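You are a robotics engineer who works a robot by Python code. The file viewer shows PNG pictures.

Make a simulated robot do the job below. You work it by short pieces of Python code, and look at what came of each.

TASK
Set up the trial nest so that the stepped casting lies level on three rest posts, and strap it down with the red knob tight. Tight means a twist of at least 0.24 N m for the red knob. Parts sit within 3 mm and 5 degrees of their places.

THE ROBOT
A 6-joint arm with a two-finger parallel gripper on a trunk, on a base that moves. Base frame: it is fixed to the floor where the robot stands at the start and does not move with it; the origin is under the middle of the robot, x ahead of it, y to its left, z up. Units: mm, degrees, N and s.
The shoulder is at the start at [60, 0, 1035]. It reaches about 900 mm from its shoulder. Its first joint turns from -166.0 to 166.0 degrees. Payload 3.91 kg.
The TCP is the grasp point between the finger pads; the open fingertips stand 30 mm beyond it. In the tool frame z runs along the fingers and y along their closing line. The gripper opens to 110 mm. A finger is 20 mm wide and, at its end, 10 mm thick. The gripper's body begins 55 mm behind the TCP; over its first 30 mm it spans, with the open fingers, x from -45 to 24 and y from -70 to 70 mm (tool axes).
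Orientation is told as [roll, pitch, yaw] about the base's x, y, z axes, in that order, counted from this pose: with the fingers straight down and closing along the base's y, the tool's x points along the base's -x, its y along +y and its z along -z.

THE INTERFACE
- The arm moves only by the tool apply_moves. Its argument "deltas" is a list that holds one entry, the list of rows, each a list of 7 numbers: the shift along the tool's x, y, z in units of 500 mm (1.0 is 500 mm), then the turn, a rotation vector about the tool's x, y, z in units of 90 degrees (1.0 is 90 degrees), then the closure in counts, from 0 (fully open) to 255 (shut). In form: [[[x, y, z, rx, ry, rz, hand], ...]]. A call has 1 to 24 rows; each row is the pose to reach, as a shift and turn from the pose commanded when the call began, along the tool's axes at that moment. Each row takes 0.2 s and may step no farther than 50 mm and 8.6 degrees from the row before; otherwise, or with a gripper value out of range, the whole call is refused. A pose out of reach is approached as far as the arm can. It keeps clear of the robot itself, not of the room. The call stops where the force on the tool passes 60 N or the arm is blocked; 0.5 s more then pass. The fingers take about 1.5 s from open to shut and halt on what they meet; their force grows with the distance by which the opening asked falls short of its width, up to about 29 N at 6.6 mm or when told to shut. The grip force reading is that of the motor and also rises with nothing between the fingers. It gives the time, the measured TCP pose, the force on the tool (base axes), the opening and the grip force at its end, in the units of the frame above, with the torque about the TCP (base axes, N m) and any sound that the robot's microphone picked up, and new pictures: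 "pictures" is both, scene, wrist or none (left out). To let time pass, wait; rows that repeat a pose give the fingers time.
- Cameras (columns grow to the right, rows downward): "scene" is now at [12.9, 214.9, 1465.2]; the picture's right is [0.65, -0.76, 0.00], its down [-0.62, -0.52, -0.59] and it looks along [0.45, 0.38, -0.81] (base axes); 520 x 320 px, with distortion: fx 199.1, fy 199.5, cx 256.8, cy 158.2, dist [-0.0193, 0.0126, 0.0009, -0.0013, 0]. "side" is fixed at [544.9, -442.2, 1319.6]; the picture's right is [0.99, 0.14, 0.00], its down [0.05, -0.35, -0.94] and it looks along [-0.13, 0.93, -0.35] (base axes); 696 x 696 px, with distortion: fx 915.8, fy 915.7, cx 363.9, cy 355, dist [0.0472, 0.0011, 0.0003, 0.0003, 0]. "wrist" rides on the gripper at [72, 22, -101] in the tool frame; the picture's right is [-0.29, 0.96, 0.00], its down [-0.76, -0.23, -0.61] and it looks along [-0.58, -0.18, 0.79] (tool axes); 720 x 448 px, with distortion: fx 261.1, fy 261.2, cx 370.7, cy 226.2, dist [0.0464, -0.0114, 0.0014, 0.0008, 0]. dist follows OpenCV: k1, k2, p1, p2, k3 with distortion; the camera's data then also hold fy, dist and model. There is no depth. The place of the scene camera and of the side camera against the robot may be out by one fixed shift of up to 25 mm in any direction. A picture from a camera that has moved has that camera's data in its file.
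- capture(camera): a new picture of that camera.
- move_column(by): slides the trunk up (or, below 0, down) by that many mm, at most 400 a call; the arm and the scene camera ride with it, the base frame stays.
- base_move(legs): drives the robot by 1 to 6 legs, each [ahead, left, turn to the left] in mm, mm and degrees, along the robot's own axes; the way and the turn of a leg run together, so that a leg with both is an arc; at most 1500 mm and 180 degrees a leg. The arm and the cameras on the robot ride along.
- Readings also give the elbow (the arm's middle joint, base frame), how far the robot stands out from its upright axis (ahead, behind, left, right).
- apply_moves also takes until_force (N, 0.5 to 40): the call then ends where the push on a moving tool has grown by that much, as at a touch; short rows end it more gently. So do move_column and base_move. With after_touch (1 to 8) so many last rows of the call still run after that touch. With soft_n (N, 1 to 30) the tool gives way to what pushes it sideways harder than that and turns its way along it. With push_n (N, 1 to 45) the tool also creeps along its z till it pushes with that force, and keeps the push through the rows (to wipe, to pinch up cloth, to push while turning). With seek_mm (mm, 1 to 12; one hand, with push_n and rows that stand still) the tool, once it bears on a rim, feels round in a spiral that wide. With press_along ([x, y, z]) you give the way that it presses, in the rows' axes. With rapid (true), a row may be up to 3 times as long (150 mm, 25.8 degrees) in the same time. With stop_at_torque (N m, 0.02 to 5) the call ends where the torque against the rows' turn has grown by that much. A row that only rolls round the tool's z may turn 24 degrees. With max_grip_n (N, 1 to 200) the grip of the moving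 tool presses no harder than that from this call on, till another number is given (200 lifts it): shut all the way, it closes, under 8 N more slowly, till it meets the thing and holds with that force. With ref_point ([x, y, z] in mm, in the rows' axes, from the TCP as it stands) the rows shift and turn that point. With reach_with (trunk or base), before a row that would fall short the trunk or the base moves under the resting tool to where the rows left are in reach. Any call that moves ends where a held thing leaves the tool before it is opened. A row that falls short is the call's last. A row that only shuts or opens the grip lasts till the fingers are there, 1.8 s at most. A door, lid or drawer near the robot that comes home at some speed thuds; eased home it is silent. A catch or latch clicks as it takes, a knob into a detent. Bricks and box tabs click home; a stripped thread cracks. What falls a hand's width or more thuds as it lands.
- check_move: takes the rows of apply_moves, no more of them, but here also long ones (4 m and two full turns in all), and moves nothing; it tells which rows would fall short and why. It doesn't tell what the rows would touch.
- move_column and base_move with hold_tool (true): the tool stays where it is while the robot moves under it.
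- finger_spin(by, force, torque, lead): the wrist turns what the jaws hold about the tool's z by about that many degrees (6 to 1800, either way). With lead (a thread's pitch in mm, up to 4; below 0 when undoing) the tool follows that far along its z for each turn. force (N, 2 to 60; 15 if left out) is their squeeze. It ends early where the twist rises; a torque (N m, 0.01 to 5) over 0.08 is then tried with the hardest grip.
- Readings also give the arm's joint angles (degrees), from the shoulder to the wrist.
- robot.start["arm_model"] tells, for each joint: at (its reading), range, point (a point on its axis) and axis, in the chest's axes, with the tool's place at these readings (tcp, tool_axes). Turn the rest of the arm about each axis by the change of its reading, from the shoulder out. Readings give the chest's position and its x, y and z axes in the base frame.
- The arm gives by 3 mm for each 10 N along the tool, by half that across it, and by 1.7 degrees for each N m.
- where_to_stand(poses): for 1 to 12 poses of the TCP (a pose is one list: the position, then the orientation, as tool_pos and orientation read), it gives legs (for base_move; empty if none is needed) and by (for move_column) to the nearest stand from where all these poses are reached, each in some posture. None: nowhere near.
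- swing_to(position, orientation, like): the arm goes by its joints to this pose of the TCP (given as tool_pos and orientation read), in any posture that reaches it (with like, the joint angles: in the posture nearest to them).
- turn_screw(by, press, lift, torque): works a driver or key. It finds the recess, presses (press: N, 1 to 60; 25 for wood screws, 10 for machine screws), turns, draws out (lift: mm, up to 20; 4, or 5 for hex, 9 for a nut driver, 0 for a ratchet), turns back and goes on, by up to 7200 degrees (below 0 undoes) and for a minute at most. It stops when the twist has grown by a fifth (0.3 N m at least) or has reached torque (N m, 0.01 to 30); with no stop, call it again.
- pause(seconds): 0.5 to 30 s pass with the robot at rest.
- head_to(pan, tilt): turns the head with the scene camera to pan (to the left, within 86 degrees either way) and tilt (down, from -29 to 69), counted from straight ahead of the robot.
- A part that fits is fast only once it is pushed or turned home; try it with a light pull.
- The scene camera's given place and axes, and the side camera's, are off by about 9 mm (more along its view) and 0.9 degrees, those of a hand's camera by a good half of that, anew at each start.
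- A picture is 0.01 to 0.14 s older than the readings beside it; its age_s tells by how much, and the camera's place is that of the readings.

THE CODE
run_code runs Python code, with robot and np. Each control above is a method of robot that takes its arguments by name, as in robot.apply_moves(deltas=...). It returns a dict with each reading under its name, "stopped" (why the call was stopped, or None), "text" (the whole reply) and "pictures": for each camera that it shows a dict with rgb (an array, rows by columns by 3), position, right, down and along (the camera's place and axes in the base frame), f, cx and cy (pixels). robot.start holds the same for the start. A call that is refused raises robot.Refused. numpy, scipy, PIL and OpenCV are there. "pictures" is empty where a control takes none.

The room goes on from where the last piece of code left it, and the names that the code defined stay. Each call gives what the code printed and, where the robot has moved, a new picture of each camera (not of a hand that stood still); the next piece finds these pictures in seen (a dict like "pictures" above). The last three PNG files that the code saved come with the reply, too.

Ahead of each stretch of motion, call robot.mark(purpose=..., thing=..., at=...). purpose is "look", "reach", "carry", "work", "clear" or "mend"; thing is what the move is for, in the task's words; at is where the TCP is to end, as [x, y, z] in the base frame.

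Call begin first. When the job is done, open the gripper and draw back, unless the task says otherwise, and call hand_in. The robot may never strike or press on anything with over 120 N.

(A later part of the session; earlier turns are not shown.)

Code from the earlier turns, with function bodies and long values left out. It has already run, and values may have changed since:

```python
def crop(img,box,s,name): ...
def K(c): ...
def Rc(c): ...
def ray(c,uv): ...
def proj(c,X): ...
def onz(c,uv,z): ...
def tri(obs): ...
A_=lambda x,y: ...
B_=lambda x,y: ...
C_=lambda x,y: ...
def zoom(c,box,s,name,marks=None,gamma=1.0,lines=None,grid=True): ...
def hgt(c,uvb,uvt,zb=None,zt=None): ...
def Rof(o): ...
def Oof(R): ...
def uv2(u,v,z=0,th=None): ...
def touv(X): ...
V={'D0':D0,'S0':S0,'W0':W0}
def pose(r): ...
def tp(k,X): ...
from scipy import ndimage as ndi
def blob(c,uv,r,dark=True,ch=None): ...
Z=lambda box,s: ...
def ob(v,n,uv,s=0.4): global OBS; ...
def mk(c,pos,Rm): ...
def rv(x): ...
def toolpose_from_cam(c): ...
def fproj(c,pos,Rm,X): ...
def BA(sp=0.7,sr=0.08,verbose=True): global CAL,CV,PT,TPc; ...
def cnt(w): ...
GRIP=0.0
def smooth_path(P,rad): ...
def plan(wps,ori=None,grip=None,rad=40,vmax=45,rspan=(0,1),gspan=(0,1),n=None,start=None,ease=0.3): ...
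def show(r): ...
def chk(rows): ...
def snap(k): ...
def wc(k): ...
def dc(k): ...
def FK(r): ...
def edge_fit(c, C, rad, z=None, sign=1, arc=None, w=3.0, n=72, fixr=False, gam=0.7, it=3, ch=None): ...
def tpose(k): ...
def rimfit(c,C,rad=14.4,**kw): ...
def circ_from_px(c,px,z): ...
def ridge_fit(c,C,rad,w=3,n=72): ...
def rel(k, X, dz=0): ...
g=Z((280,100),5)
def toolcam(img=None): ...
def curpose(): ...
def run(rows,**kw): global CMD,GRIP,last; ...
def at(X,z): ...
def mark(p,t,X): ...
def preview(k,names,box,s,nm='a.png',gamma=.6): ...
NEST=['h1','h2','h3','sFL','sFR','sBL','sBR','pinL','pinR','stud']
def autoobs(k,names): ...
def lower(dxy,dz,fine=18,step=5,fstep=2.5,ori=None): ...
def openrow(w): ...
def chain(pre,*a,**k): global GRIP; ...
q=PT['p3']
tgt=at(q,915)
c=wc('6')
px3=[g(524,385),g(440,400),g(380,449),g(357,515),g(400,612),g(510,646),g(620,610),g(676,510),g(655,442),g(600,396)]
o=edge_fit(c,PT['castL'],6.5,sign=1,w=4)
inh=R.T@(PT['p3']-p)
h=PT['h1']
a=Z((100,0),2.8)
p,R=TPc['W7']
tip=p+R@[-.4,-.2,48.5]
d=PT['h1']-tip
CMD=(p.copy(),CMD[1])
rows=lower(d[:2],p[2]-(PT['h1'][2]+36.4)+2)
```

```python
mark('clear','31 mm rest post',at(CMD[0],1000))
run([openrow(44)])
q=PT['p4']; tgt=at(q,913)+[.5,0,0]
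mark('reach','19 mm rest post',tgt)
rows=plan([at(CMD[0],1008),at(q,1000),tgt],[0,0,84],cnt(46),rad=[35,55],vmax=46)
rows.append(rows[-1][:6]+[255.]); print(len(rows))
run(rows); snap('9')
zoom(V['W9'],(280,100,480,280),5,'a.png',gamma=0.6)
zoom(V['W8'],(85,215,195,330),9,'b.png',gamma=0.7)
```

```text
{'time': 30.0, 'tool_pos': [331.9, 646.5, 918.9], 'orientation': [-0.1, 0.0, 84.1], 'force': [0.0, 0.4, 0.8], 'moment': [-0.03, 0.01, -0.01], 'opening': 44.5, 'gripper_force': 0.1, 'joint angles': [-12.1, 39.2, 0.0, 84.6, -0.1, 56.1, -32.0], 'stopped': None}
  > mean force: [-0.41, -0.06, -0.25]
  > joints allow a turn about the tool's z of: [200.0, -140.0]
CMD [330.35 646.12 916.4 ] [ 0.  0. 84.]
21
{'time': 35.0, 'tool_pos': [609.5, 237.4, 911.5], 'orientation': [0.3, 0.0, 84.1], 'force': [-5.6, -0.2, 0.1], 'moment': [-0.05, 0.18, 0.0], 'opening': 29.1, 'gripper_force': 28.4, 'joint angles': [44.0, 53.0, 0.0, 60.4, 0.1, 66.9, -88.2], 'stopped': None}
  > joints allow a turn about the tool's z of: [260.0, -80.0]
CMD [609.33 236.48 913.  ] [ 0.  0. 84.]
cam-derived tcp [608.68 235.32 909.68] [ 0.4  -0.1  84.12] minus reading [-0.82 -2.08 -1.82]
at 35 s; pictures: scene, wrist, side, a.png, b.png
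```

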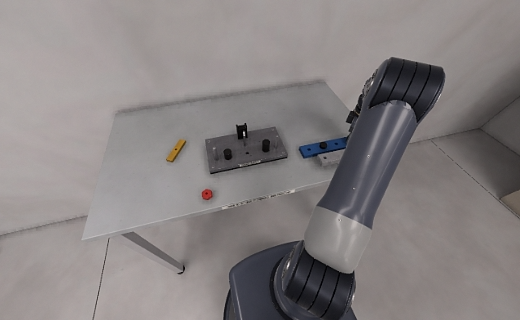

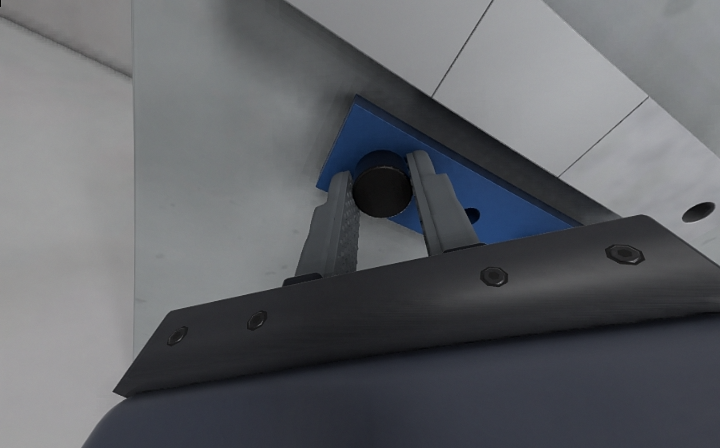

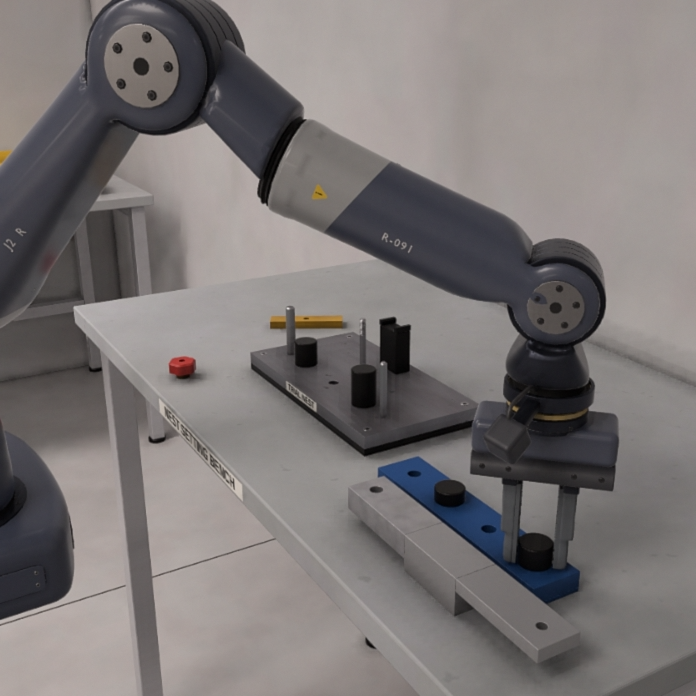

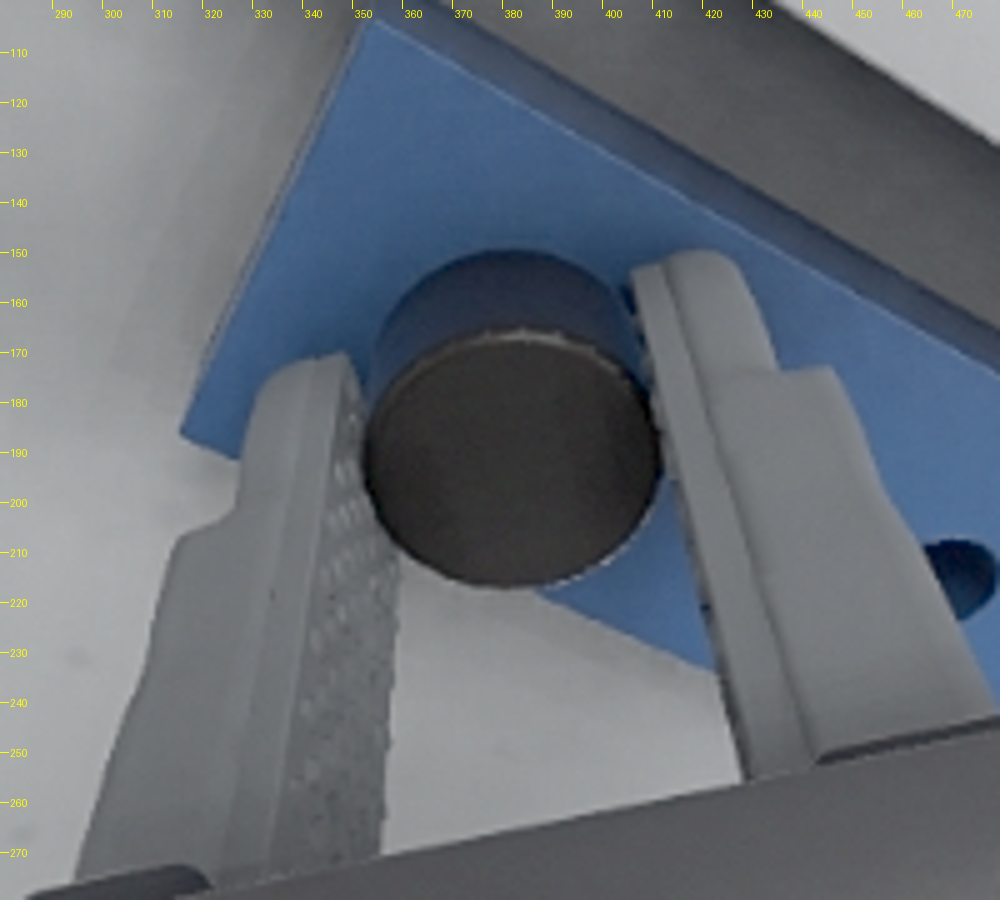

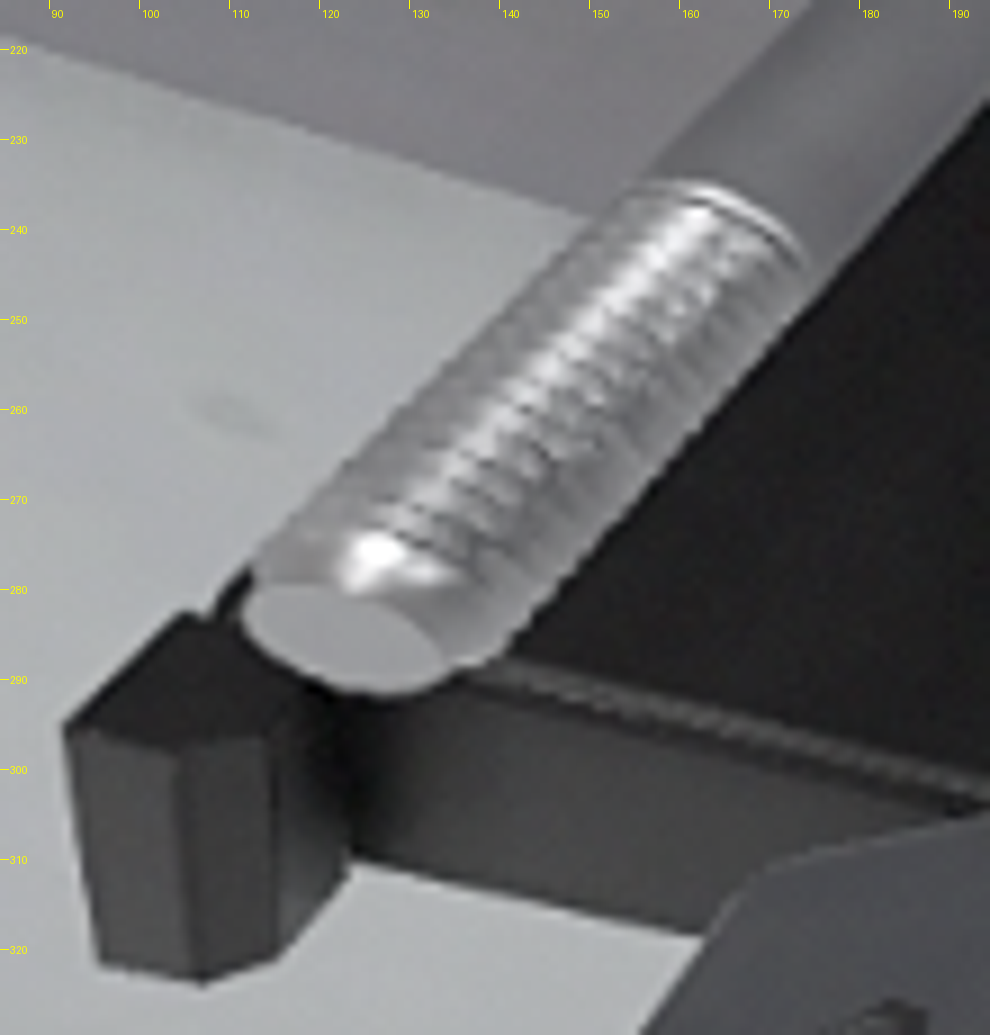

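```python
c=wc('9')
px4=[g(524,334),g(440,349),g(385,398),g(365,460),g(405,553),g(510,587),g(615,552),g(661,455),g(645,392),g(595,350)]
o=circ_from_px(c,px4,PT['p4'][2]); print(o); ob('W9','p4',o[2],1.0)
o=edge_fit(c,PT['castL'],6.5,sign=1,w=5); print(o[:5]); ob('W9','castL',o[2],.6)
autoobs('8',['h2','sFL'])
b=Z((85,215),9); o=circ_from_px(wc('8'),[b(241,612),b(262,586),b(310,583),b(370,596),b(425,630),b(450,668),b(430,688),b(380,694),b(310,683),b(260,650)],PT['stud'][2]); print(o); ob('W8','stud',o[2],.6)
BA(sp=1.2,sr=.1,verbose=False)
p,R=TPc['W9']; inh=R.T@(PT['p4']-p); print(p,'post in tool',inh,{n:PT[n] for n in ['p4','h2','stud']})
h=PT['h2']
rows=plan([CMD[0]+[-1,0,4],at(CMD[0],1012)+[-1,0,0],at(h,1012),at(h,972)],[0,0,84],rad=[2,55,25],vmax=45)
mark('carry','19 mm rest post',at(h,916))
run(rows); snap('10')
preview('10',NEST,(200,0,660,280),2.8)
```

```text
(array([608.92, 235.76, 896.75]), np.float64(14.38988196100126), array([382.09, 193.34]))
(array([465.91, 310.99, 893.37]), 6.45, array([697.86, 212.06]), 0.07, 72)
h2 (array([377.28, 589.59, 881.86]), 6.25, array([243.3 , 102.46]), 0.05, 72)
sFL [509.13 173.7 ] [507.58 175.08]
(array([411.14, 615.87, 957.  ]), np.float64(3.196869288646277), array([122.68, 285.69]))
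cost 36.3 n 136 mount [-6.19 -8.02  5.73  1.04 -0.03  0.07] +- [0.36 0.3  0.39 0.12 0.1  0.09] side [13.28  1.63  1.06  0.35 -0.06 -0.07]
big [('T', (-10, 55, 30), [-0.2, 1.5]), ('T', (10, -28.4, 30), [0.5, -1.2]), ('T', (-10, -28.4, 30), [1.5, 1.1]), ('T', (10, 28.4, 30), [-1.4, -0.1]), ('T', (10, -14.9, 30), [0.6, -1.1]), ('T', (10, 14.9, 30), [-1.9, -0.0]), ('SW0', (-10, -55, 30), [2.3, -0.7]), ('SW1', (10, -55, 30), [-1.1, -0.3]), ('SW2', (10, -28.4, 30), [-1.8, -0.6])]
[609.05 236.73 910.76] post in tool [ 0.38  0.   14.17] {'p4': array([608.93, 236.37, 896.58]), 'h2': array([377.09, 589.13, 881.64]), 'stud': array([409.61, 615.07, 957.58])}
{'time': 38.8, 'tool_pos': [377.1, 589.5, 972.2], 'orientation': [-0.1, 0.0, 84.1], 'force': [-0.3, 0.9, -1.0], 'moment': [-0.02, 0.03, -0.02], 'opening': 29.1, 'gripper_force': 29.4, 'joint angles': [-3.2, 32.8, 0.0, 84.2, -0.1, 62.8, -40.9], 'stopped': None}
  > joints allow a turn about the tool's z of: [210.0, -130.0]
CMD [377.09 589.13 972.  ] [ 0.  0. 84.]
cam-derived tcp [377.23 589.63 972.92] [-0.17  0.04 84.05] minus reading [0.13 0.13 0.72]
{'h1': [459.6, 180.9], 'h2': [378.9, 136.8], 'h3': [275.7, 79.3], 'sFL': [548.5, 182.1], 'sFR': [166.2, -58.9], 'sBL': [441.8, 278.4], 'sBR': [157.8, 166.1], 'pinL': [539.7, 257.8], 'pinR': [112.8, 48.3], 'stud': [345.8, 247.1]}
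at 39 s; pictures: scene, wrist, side, a.png
```

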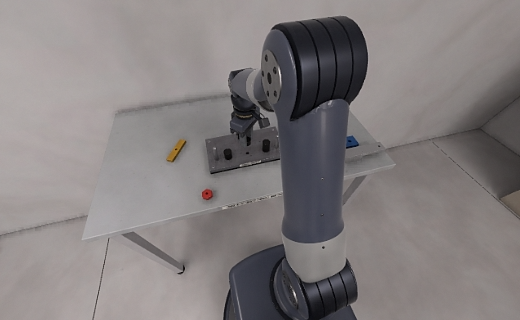

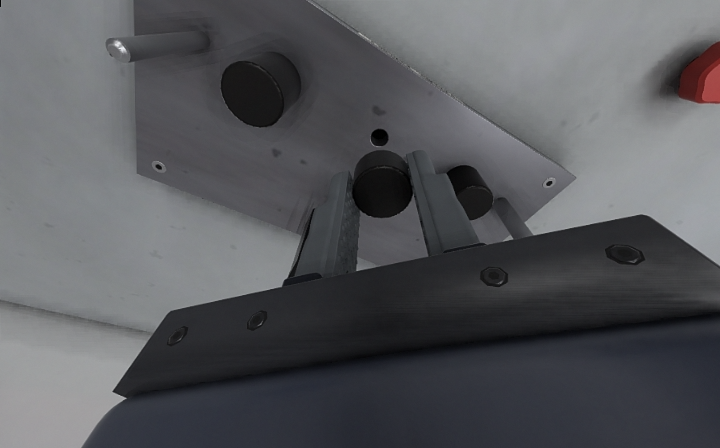

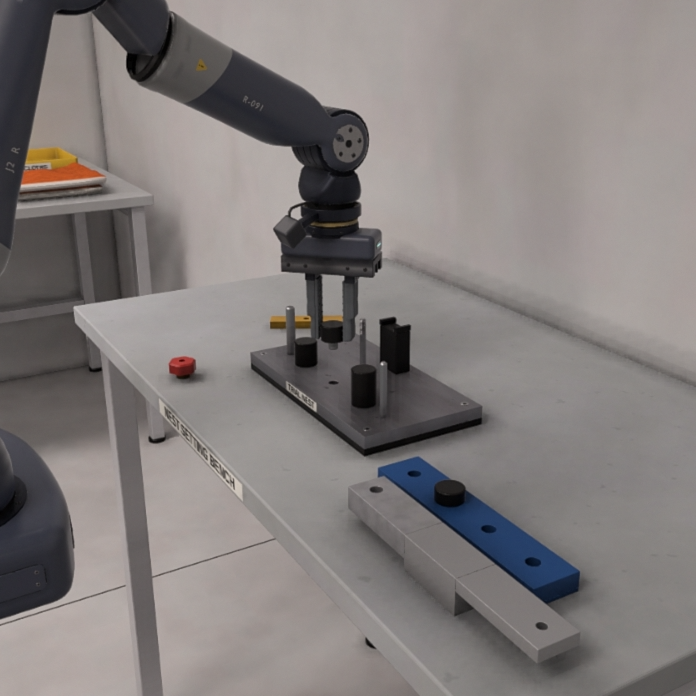

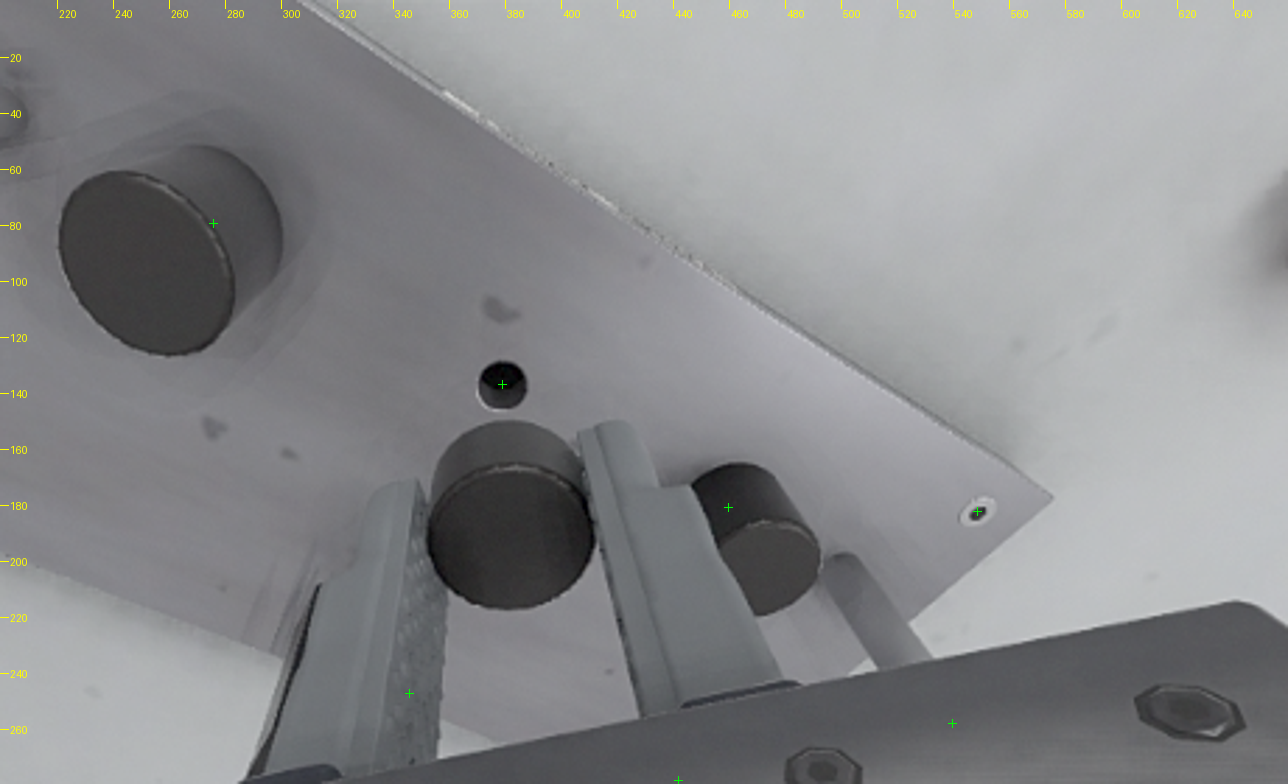

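```python
autoobs('10',['h2','sFL','sBR'])
BA(sp=1.2,sr=.1,verbose=False)
p,R=TPc['W10']; print(p,Oof(R),'h2 in tool',R.T@(PT['h2']-p), PT['h2'])
tip=p+R@[.3,0,45]; d=PT['h2']-tip; print(d)
assert np.hypot(*d[:2])<4
CMD=(p.copy(),CMD[1])
rows=lower(d[:2],p[2]-(PT['h2'][2]+32.7)+2.2); print(len(rows))
run(rows,until_force=7); snap('11')
zoom(V['D11'],(270,300,410,430),7,'b.png',gamma=.6)
zoom(V['W10'],(90,15,230,85),8,'a.png',gamma=.8,marks=proj(wc('10'),[PT['pinR'],at(PT['pinR'],881.7)]))
```

```text
h2 (array([377.1 , 589.58, 881.64]), 6.28, array([379.09, 137.37]), 0.07, 72)
sFL [548.47 182.11] [548.75 182.99]
sBR [157.84 166.09] [158.26 166.59]
cost 36.6 n 142 mount [-6.21 -8.01  5.72  1.03 -0.03  0.07] +- [0.36 0.3  0.39 0.12 0.1  0.09] side [13.28  1.59  1.08  0.35 -0.06 -0.07]
big [('T', (-10, 55, 30), [-0.2, 1.5]), ('T', (10, -28.4, 30), [0.5, -1.2]), ('T', (-10, -28.4, 30), [1.5, 1.1]), ('T', (10, 28.4, 30), [-1.4, -0.1]), ('T', (10, -14.9, 30), [0.6, -1.1]), ('T', (10, 14.9, 30), [-1.9, -0.0]), ('SW0', (-10, -55, 30), [2.3, -0.7]), ('SW1', (10, -55, 30), [-1.1, -0.3]), ('SW2', (10, -28.4, 30), [-1.8, -0.6])]
[377.16 589.22 972.34] [-0.16  0.03 84.09] h2 in tool [ 0.    0.31 90.71] [377.09 589.17 881.63]
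[ -0.15   0.29 -45.71]
17
{'time': 41.9, 'tool_pos': [377.4, 591.3, 928.5], 'orientation': [-0.1, 0.0, 84.1], 'force': [0.1, -0.3, -0.7], 'moment': [0.06, -0.01, -0.01], 'opening': 29.1, 'gripper_force': 29.3, 'joint angles': [-3.2, 37.0, 0.0, 86.4, -0.1, 56.4, -40.9], 'stopped': "stopped in row 13: the force on the tool changed by as much as was asked; the commanded pose now lies on the row's line, as far along as the tool got"}
  > joints allow a turn about the tool's z of: [210.0, -130.0]
  > stopped in row 13: the force on the tool changed by as much as was asked; the commanded pose now lies on the row's line, as far along as the tool got
CMD [377.4 591.3 928.5] [ 0.  0. 84.]
cam-derived tcp [378.26 590.76 926.64] [-0.2   0.11 84.15] minus reading [ 0.86 -0.54 -1.86]
at 42 s; pictures: scene, wrist, side, b.png, a.png
```

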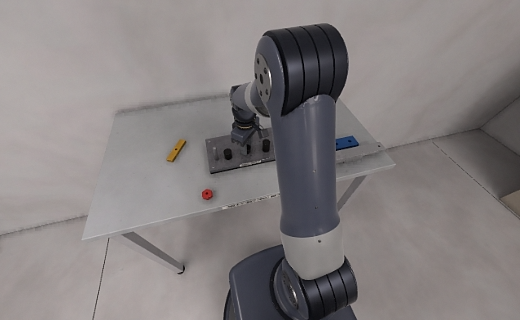

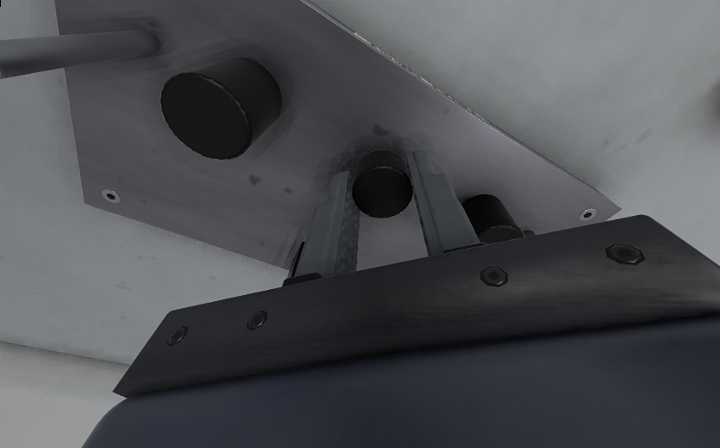

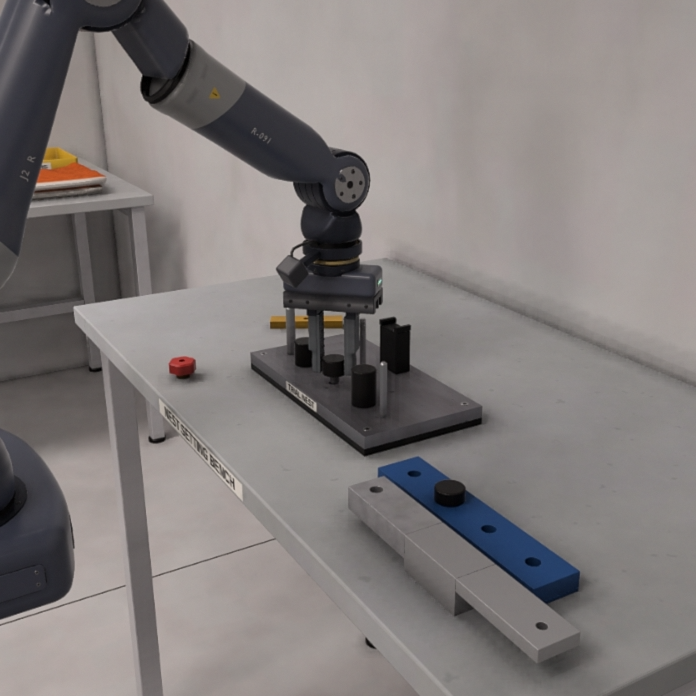

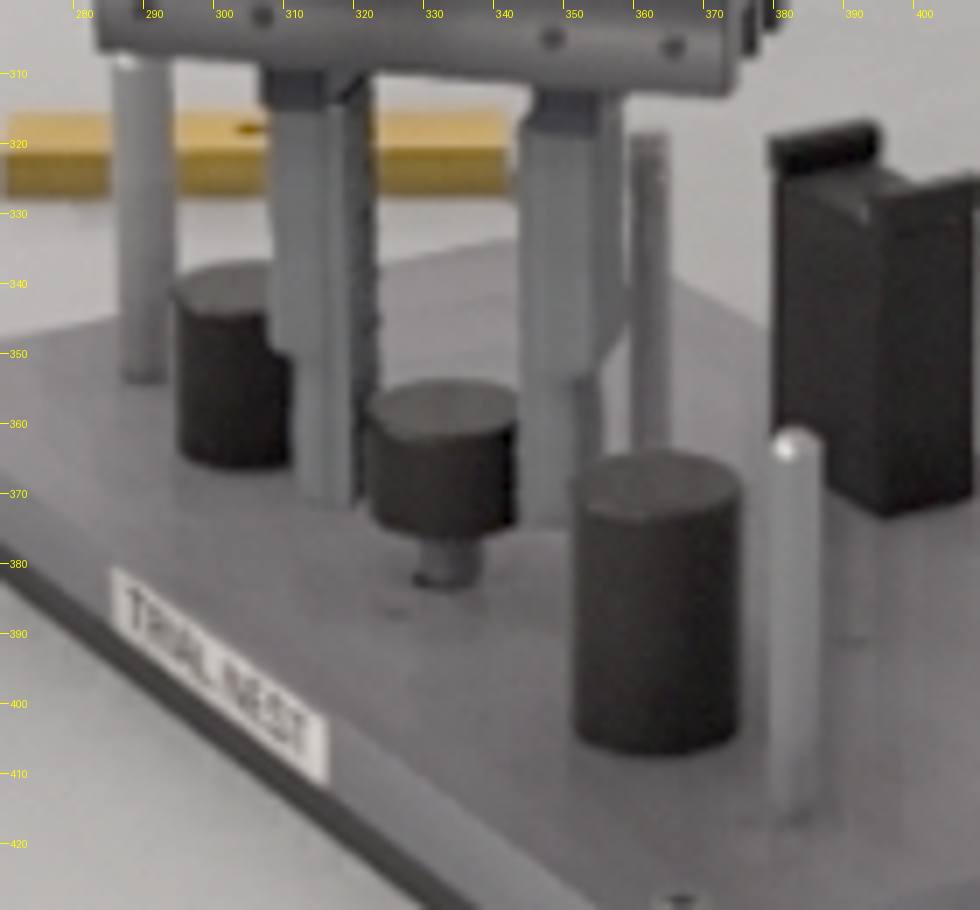

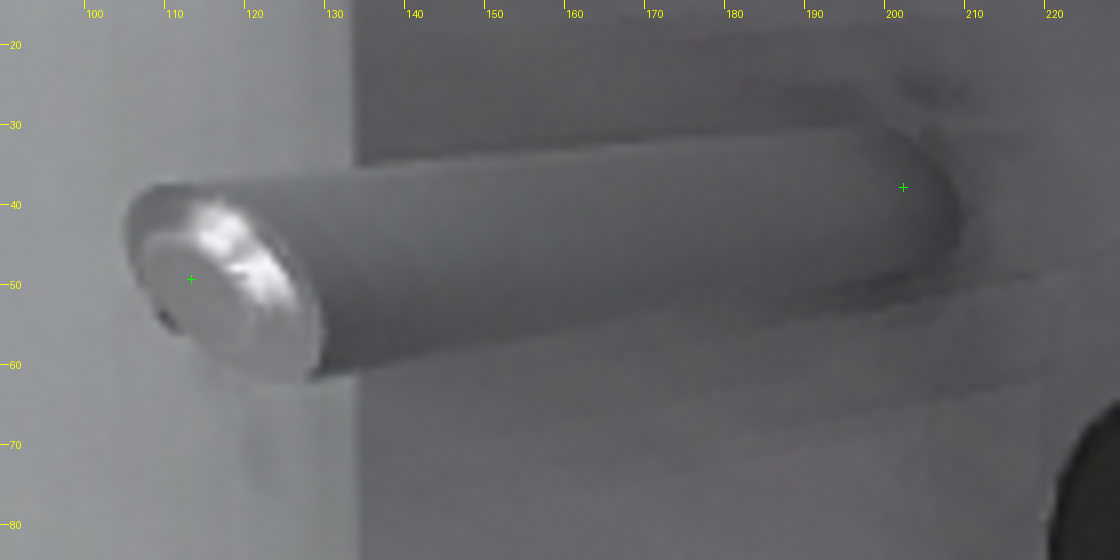

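```python
autoobs('11',['sFL','sBR'])
for k in ['10','11']:
    o=ridge_fit(wc(k),at(PT['h3'],924.3),14.6,w=5); print(o[:5]); ob('W'+k,'q3',o[2],.6)
ob('D0','q3',Z((270,300),7)(658,484),.5)
BA(sp=1.2,sr=.1,verbose=False)
p,R=TPc['W11']; print(p,Oof(R),'h2 in tool',R.T@(PT['h2']-p), PT['h2'],PT['q3'])
tip=p+R@[.3,0,45]; d=PT['h2']-tip; print(d)
pr=proj(dc('11'),[PT['h2'],tip,p+R@[.3,0,14.2]]); print(pr)
zoom(V['D11'],(315,345,355,390),20,'b.png',gamma=.6,marks=pr)
df=np.abs(V['W11']['rgb'].astype(int)-V['W9']['rgb']).sum(2)
zoom(V['W11'],(280,100,480,280),5,'a.png',gamma=0.6,marks=px4)
```

```text
sFL [586.94 214.4 ] [587.1  214.68]
sBR [109.42 195.86] [110.5  196.12]
(array([423.87, 531.64, 924.3 ]), 14.64, array([251.37,  97.24]), 0.11, 36)
(array([423.74, 531.91, 924.3 ]), 14.62, array([206.01, 121.57]), 0.07, 40)
cost 36.7 n 149 mount [-6.2  -8.    5.72  1.03 -0.03  0.07] +- [0.36 0.29 0.39 0.12 0.1  0.09] side [13.3   1.53  1.14  0.35 -0.06 -0.08]
big [('T', (-10, 55, 30), [-0.2, 1.5]), ('T', (10, -28.4, 30), [0.5, -1.2]), ('T', (-10, -28.4, 30), [1.5, 1.1]), ('T', (10, 28.4, 30), [-1.4, -0.1]), ('T', (10, -14.9, 30), [0.6, -1.1]), ('T', (10, 14.9, 30), [-1.9, -0.0]), ('SW0', (-10, -55, 30), [2.3, -0.7]), ('SW1', (10, -55, 30), [-1.1, -0.3]), ('SW2', (10, -28.4, 30), [-1.8, -0.6])]
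[377.96 590.72 927.68] [-0.16  0.06 84.12] h2 in tool [ 1.54  0.86 46.08] [377.07 589.22 881.6 ] [423.38 531.58 925.15]
[-0.97 -1.14 -1.08]
[[332.94 382.1 ]
 [333.86 380.98]
 [333.48 357.78]]
at 42 s; pictures: b.png, a.png
```

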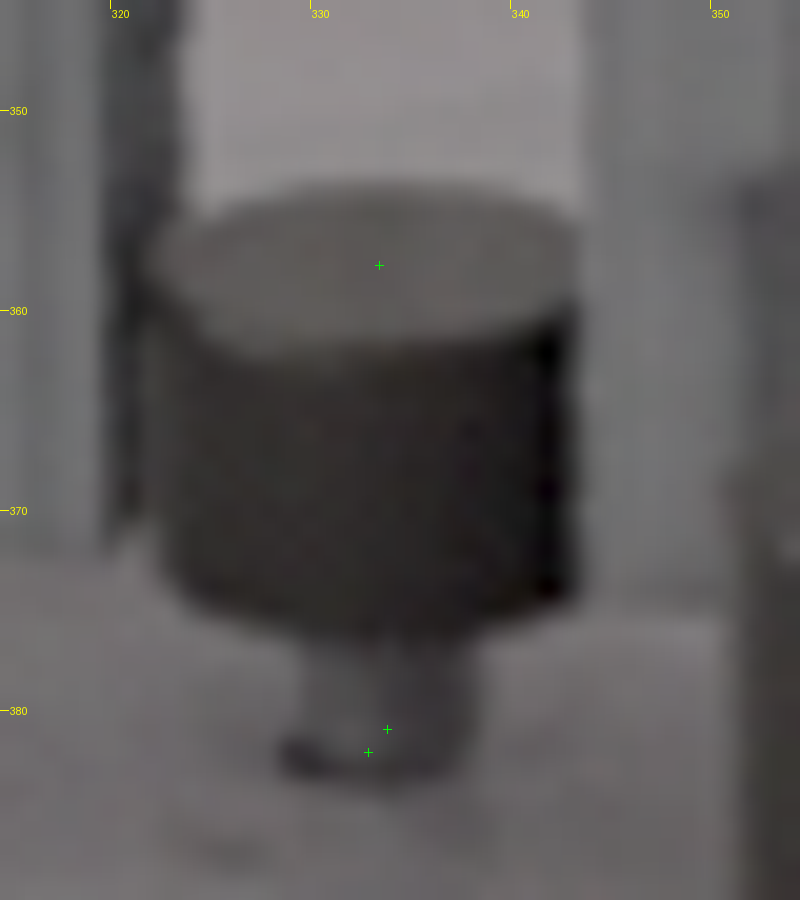

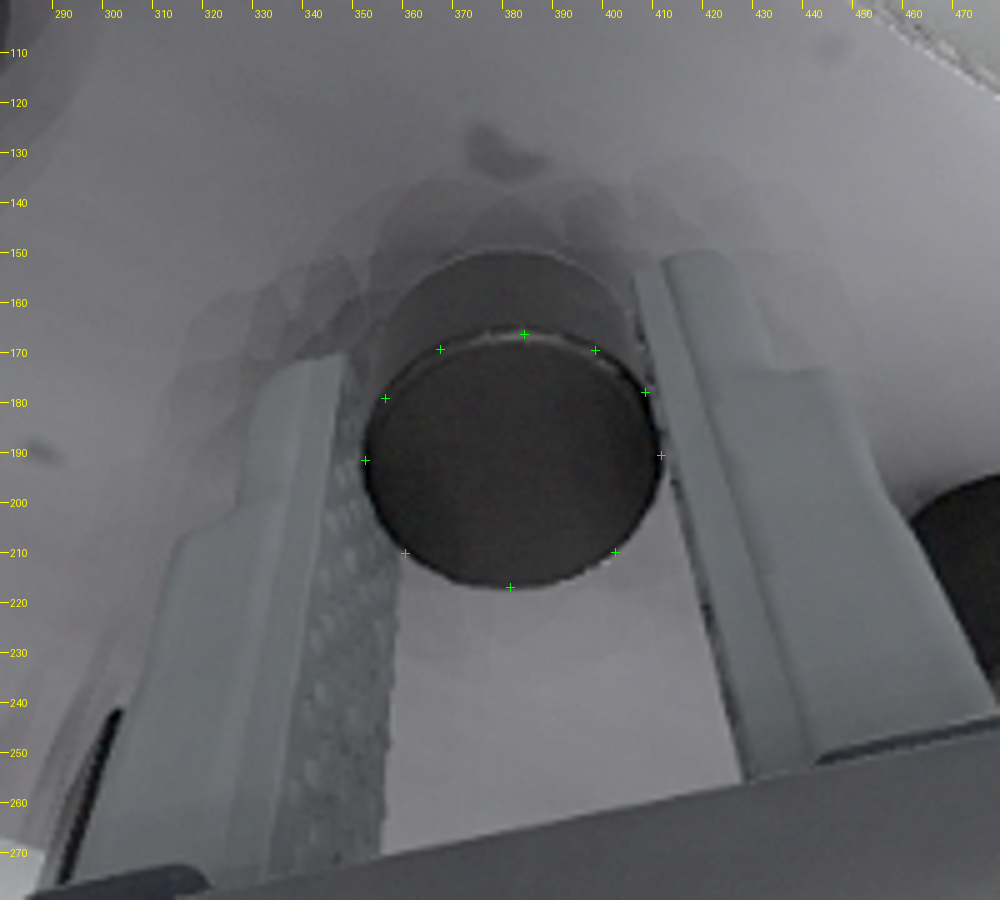

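```python
CMD=(p.copy(),CMD[1])
def rowsfrom(ds):
    Ra=CMD[1]; return [[float(x) for x in list(Ra.T@np.array(d,float)/500)+[0,0,0,GRIP]] for d in ds]
dx,dy=d[0]*1.05,d[1]*1.05
rows=rowsfrom([(dx,dy,.5),(dx,dy,-.5)]+[(dx,dy,-z) for z in np.linspace(2.5,15.5,6)])
mark('carry','19 mm rest post',at(PT['h2'],914.5))
run(rows,until_force=8); snap('12')
zoom(V['D12'],(270,300,410,430),7,'b.png',gamma=.6)
```

```text
{'time': 43.8, 'tool_pos': [375.7, 590.2, 915.4], 'orientation': [-0.1, -0.1, 84.1], 'force': [1.2, 1.3, 6.6], 'moment': [-0.05, 0.05, -0.01], 'opening': 29.1, 'gripper_force': 29.2, 'joint angles': [-3.1, 38.0, 0.0, 87.4, 0.0, 54.4, -41.0], 'stopped': None}
  > joints allow a turn about the tool's z of: [210.0, -130.0]
CMD [376.93 589.52 912.18] [ 0.  0. 84.]
cam-derived tcp [376.65 588.34 914.61] [-0.13 -0.05 84.16] minus reading [ 0.95 -1.86 -0.79]
at 44 s; pictures: scene, wrist, side, b.png
```

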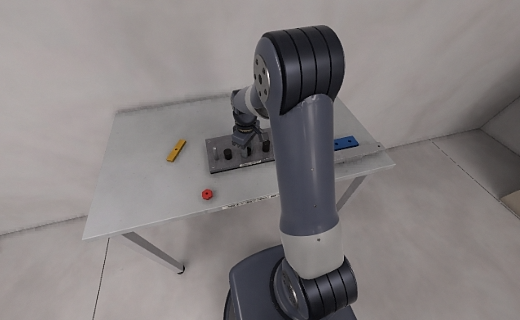

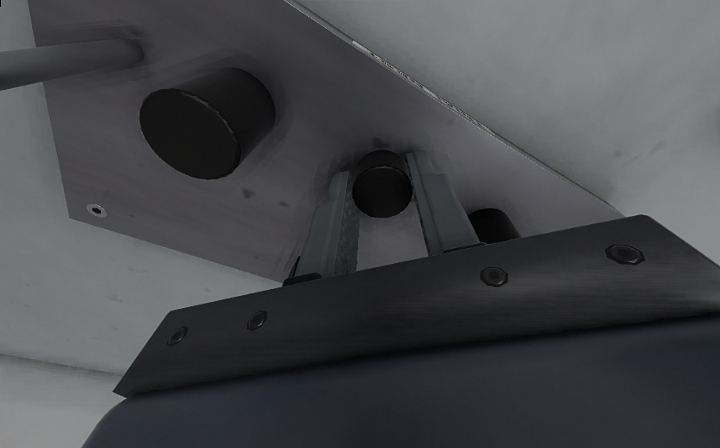

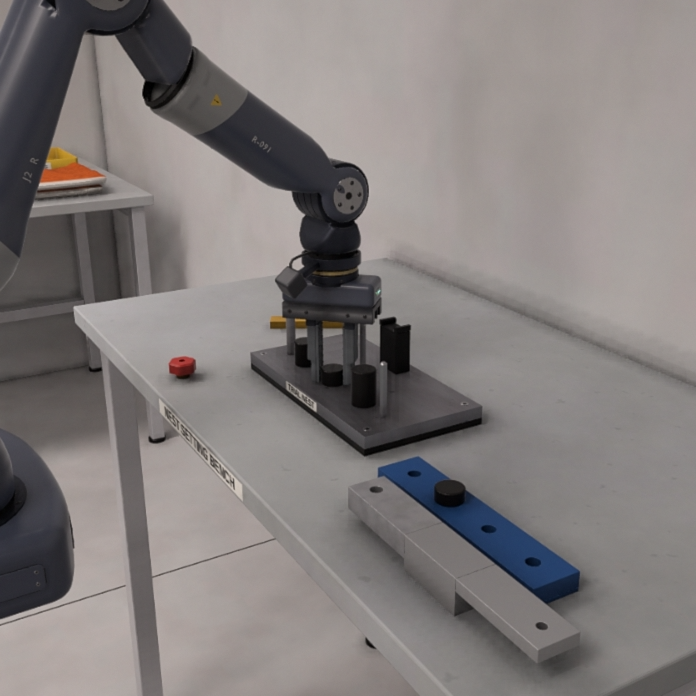

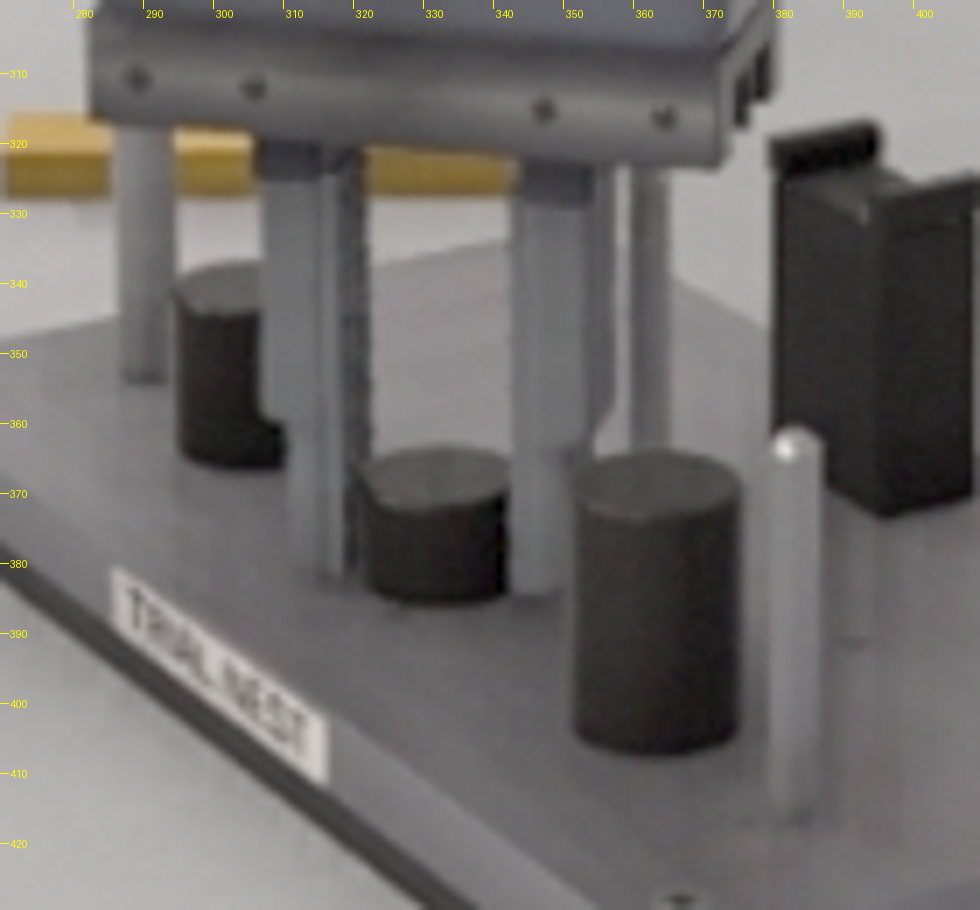

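```python
def line_fit(c,A,B,w=4,n=40,sign=0,ch=None):
    g=c['rgb'].astype(float); g=g.mean(2) if ch is None else ch(g); A=np.array(A,float);B=np.array(B,float)
    X=A+np.linspace(0,1,n)[:,None]*(B-A); p=proj(c,X); t=proj(c,X+(B-A)*1e-3)-p; t/=np.linalg.norm(t,axis=1)[:,None]; nn=np.c_[-t[:,1],t[:,0]]
    ts=np.arange(-w,w+.01,.1);E=[]
    for a,b in zip(p,nn):
        q=a+ts[:,None]*b
        if q.min()<1 or q[:,0].max()>g.shape[1]-2 or q[:,1].max()>g.shape[0]-2: continue
        v=ndi.map_coordinates(g,[q[:,1],q[:,0]],order=1); d=ndi.gaussian_filter1d(v,6,order=1,mode='nearest'); d=d*sign if sign else np.abs(d); i=np.argmax(d)
        if 0<i<len(ts)-1: E.append(q[i])
    G=np.array([onz(c,e,A[2]) for e in E]); return G,np.array(E)
zc=PT['castL'][2]; print(PT['castL'],PT['castR'],np.linalg.norm(PT['castL']-PT['castR']),PT['pinL'],PT['pinR'],np.linalg.norm(PT['pinL']-PT['pinR']))
cu=PT['castR']-PT['castL']; cu[2]=0; cu/=np.linalg.norm(cu); cv=np.array([-cu[1],cu[0],0]); cc=(PT['castL']+PT['castR'])/2
print('angle',np.degrees(np.arctan2(cv[1],cv[0])),cc)
loc=lambda X:np.c_[(np.atleast_2d(X)-cc)@cu,(np.atleast_2d(X)-cc)@cv]
for k,uvs in [('6',[(690,143),(601,207),(453,115),(531,4)]),('9',[(432,97),(557,178),(648,97)]),('3',[(408,82)]),('2',[(391,65)])]:
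    print(k,loc([onz(wc(k),u,zc) for u in uvs]).tolist())
for k,a_,b_ in [('6',-130,20),('9',-60,90)]:
    G,E=line_fit(wc(k),cc+a_*cu+20*cv,cc+b_*cu+20*cv); L=loc(G); print(k,'rear',np.polyfit(L[:,0],L[:,1],1)*[57.3,1],np.std(L[:,1]))
print('rack',loc([onz(wc('9'),u,878) for u in [(354,104),(316,186),(440,150)]]),loc([onz(wc('6'),u,878) for u in [(213,24),(198,133),(560,221)]]))
zoom(V['W6'],(400,0,720,230),3.5,'a.png')
zoom(V['W9'],(400,0,720,240),3.5,'b.png')
```

```text
[465.5  311.93 893.19] [610.25 130.13 893.05] 232.38521384761913 [304.23 678.81 947.6 ] [449.37 498.48 947.77] 231.4797140487936
angle 38.525844843085075 [537.87 221.03 893.12]
6 [[-134.881245569475, -19.175865450505565], [-134.3908581543244, 19.564806093784526], [-37.28107982656529, 19.654538784494246], [-36.83867035554325, -19.36602025110696]]
9 [[36.093148756230356, 19.61632481251251], [-37.51578889800097, 20.217207254533637], [-37.36402963991423, -19.19572560843276]]
3 [[-135.75568497191276, 19.336798371086143]]
2 [[-134.863267219662, 19.5032832728002]]
6 rear [ 0.14 20.14] 0.13611512542897372
9 rear [-0.03 19.86] 0.050995270669752284
rack [[60.9  40.12]
 [60.64 88.06]
 [13.03 38.61]] [[  60.89   40.56]
 [  61.3    88.95]
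 [-141.87   39.28]]
at 44 s; pictures: a.png, b.png
```

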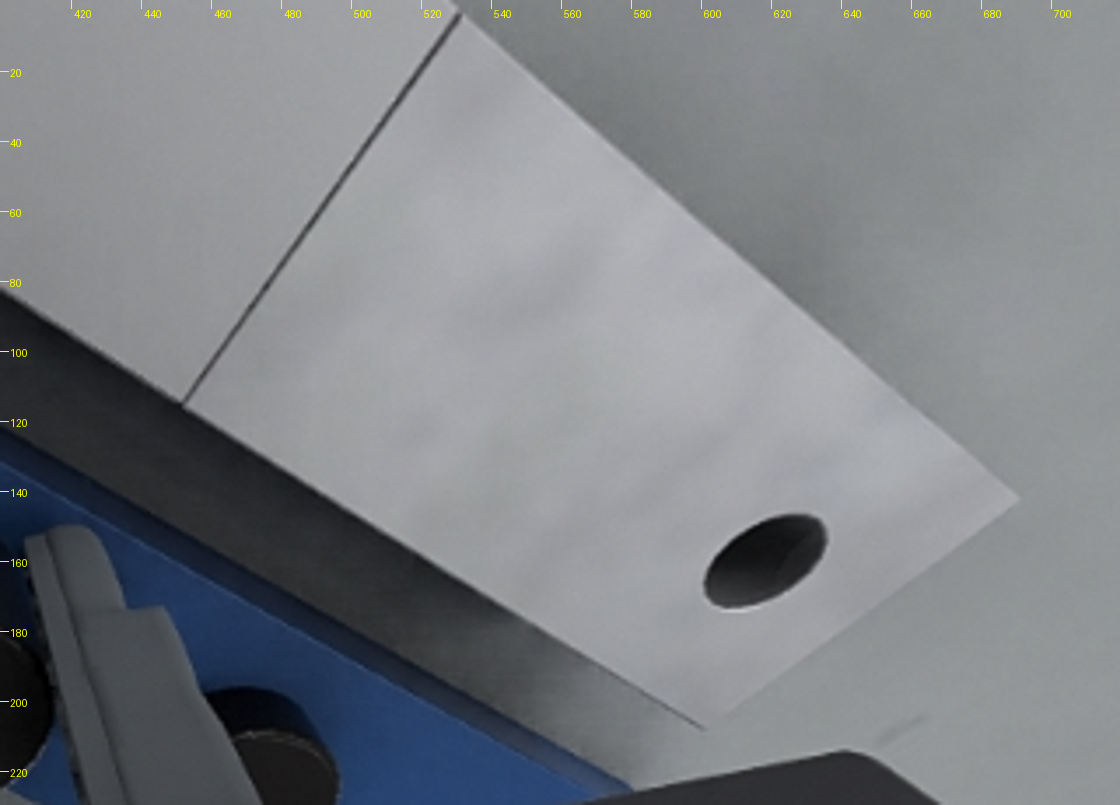

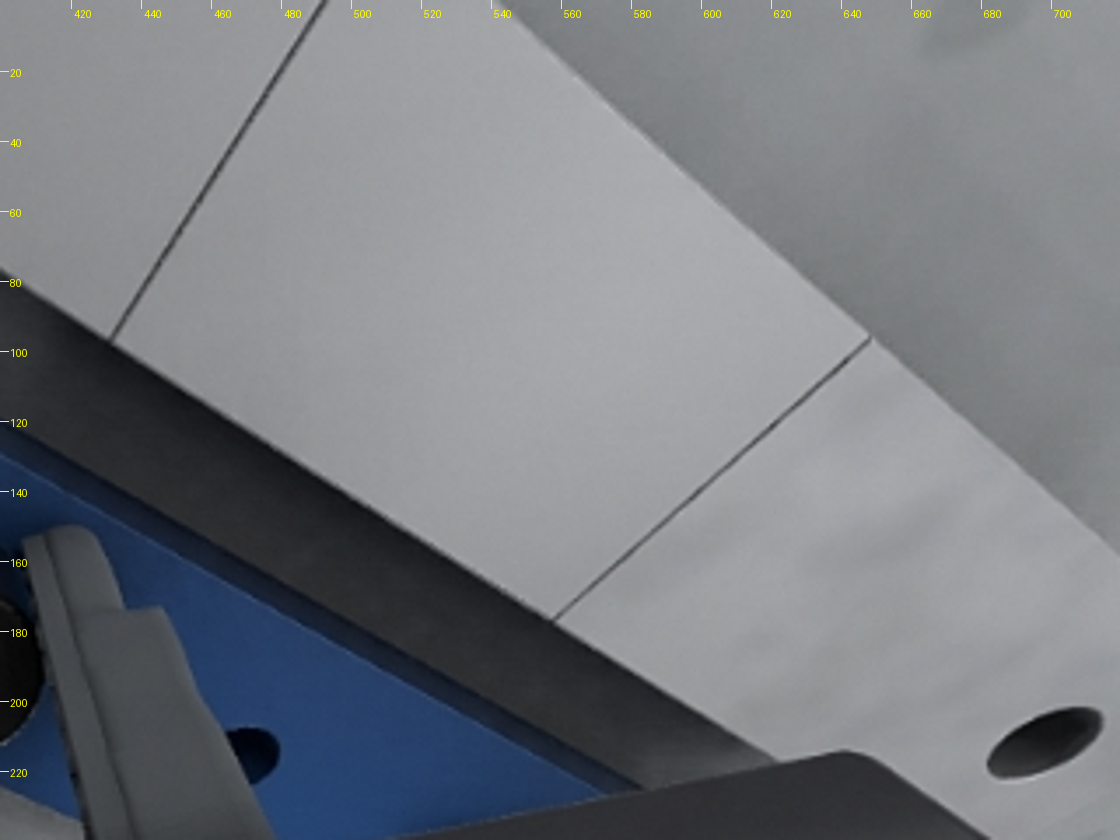

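```python
mark('clear','19 mm rest post',at(CMD[0],1000))
run([openrow(42)])
cc0=cc-0.6*cu
tgt=at(cc0-18*cu,898.5)
mark('reach','stepped casting',tgt)
rows=plan([at(CMD[0],1015),at(tgt,1000),tgt],[0,0,128.5],cnt(50),rad=[30,50],vmax=42,rspan=(.2,.78),gspan=(.2,.7))
print(len(rows)); 
t=chk(rows); assert 'every row' in t
run(rows); snap('13')
zoom(V['W13'],(200,0,560,280),3.4,'a.png',gamma=0.8)
```

```text
{'time': 44.9, 'tool_pos': [377.6, 589.2, 915.7], 'orientation': [0.0, 0.0, 84.1], 'force': [-0.4, 0.8, 0.1], 'moment': [0.01, -0.01, 0.02], 'opening': 42.1, 'gripper_force': 0.0, 'joint angles': [-3.1, 38.1, 0.0, 87.2, 0.0, 54.7, -41.0], 'stopped': None}
  > mean force: [-0.31, 0.06, -0.26]
  > joints allow a turn about the tool's z of: [210.0, -130.0]
CMD [376.93 589.52 912.18] [ 0.  0. 84.]
20
20 rows: every row is in reach
{'time': 49.2, 'tool_pos': [527.2, 233.5, 898.3], 'orientation': [0.1, -0.2, 128.3], 'force': [0.7, 0.8, 0.4], 'moment': [-0.02, -0.01, -0.02], 'opening': 49.6, 'gripper_force': 0.0, 'joint angles': [45.0, 43.4, 0.0, 81.5, 0.1, 55.3, -133.4], 'stopped': None}
  > joints allow a turn about the tool's z of: [300.0, -40.0]
CMD [526.29 235.58 898.5 ] [  0.    0.  128.5]
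cam-derived tcp [527.37 233.58 897.1 ] [  0.1   -0.27 128.34] minus reading [ 0.17  0.08 -1.2 ]
at 49 s; pictures: scene, wrist, side, a.png
```

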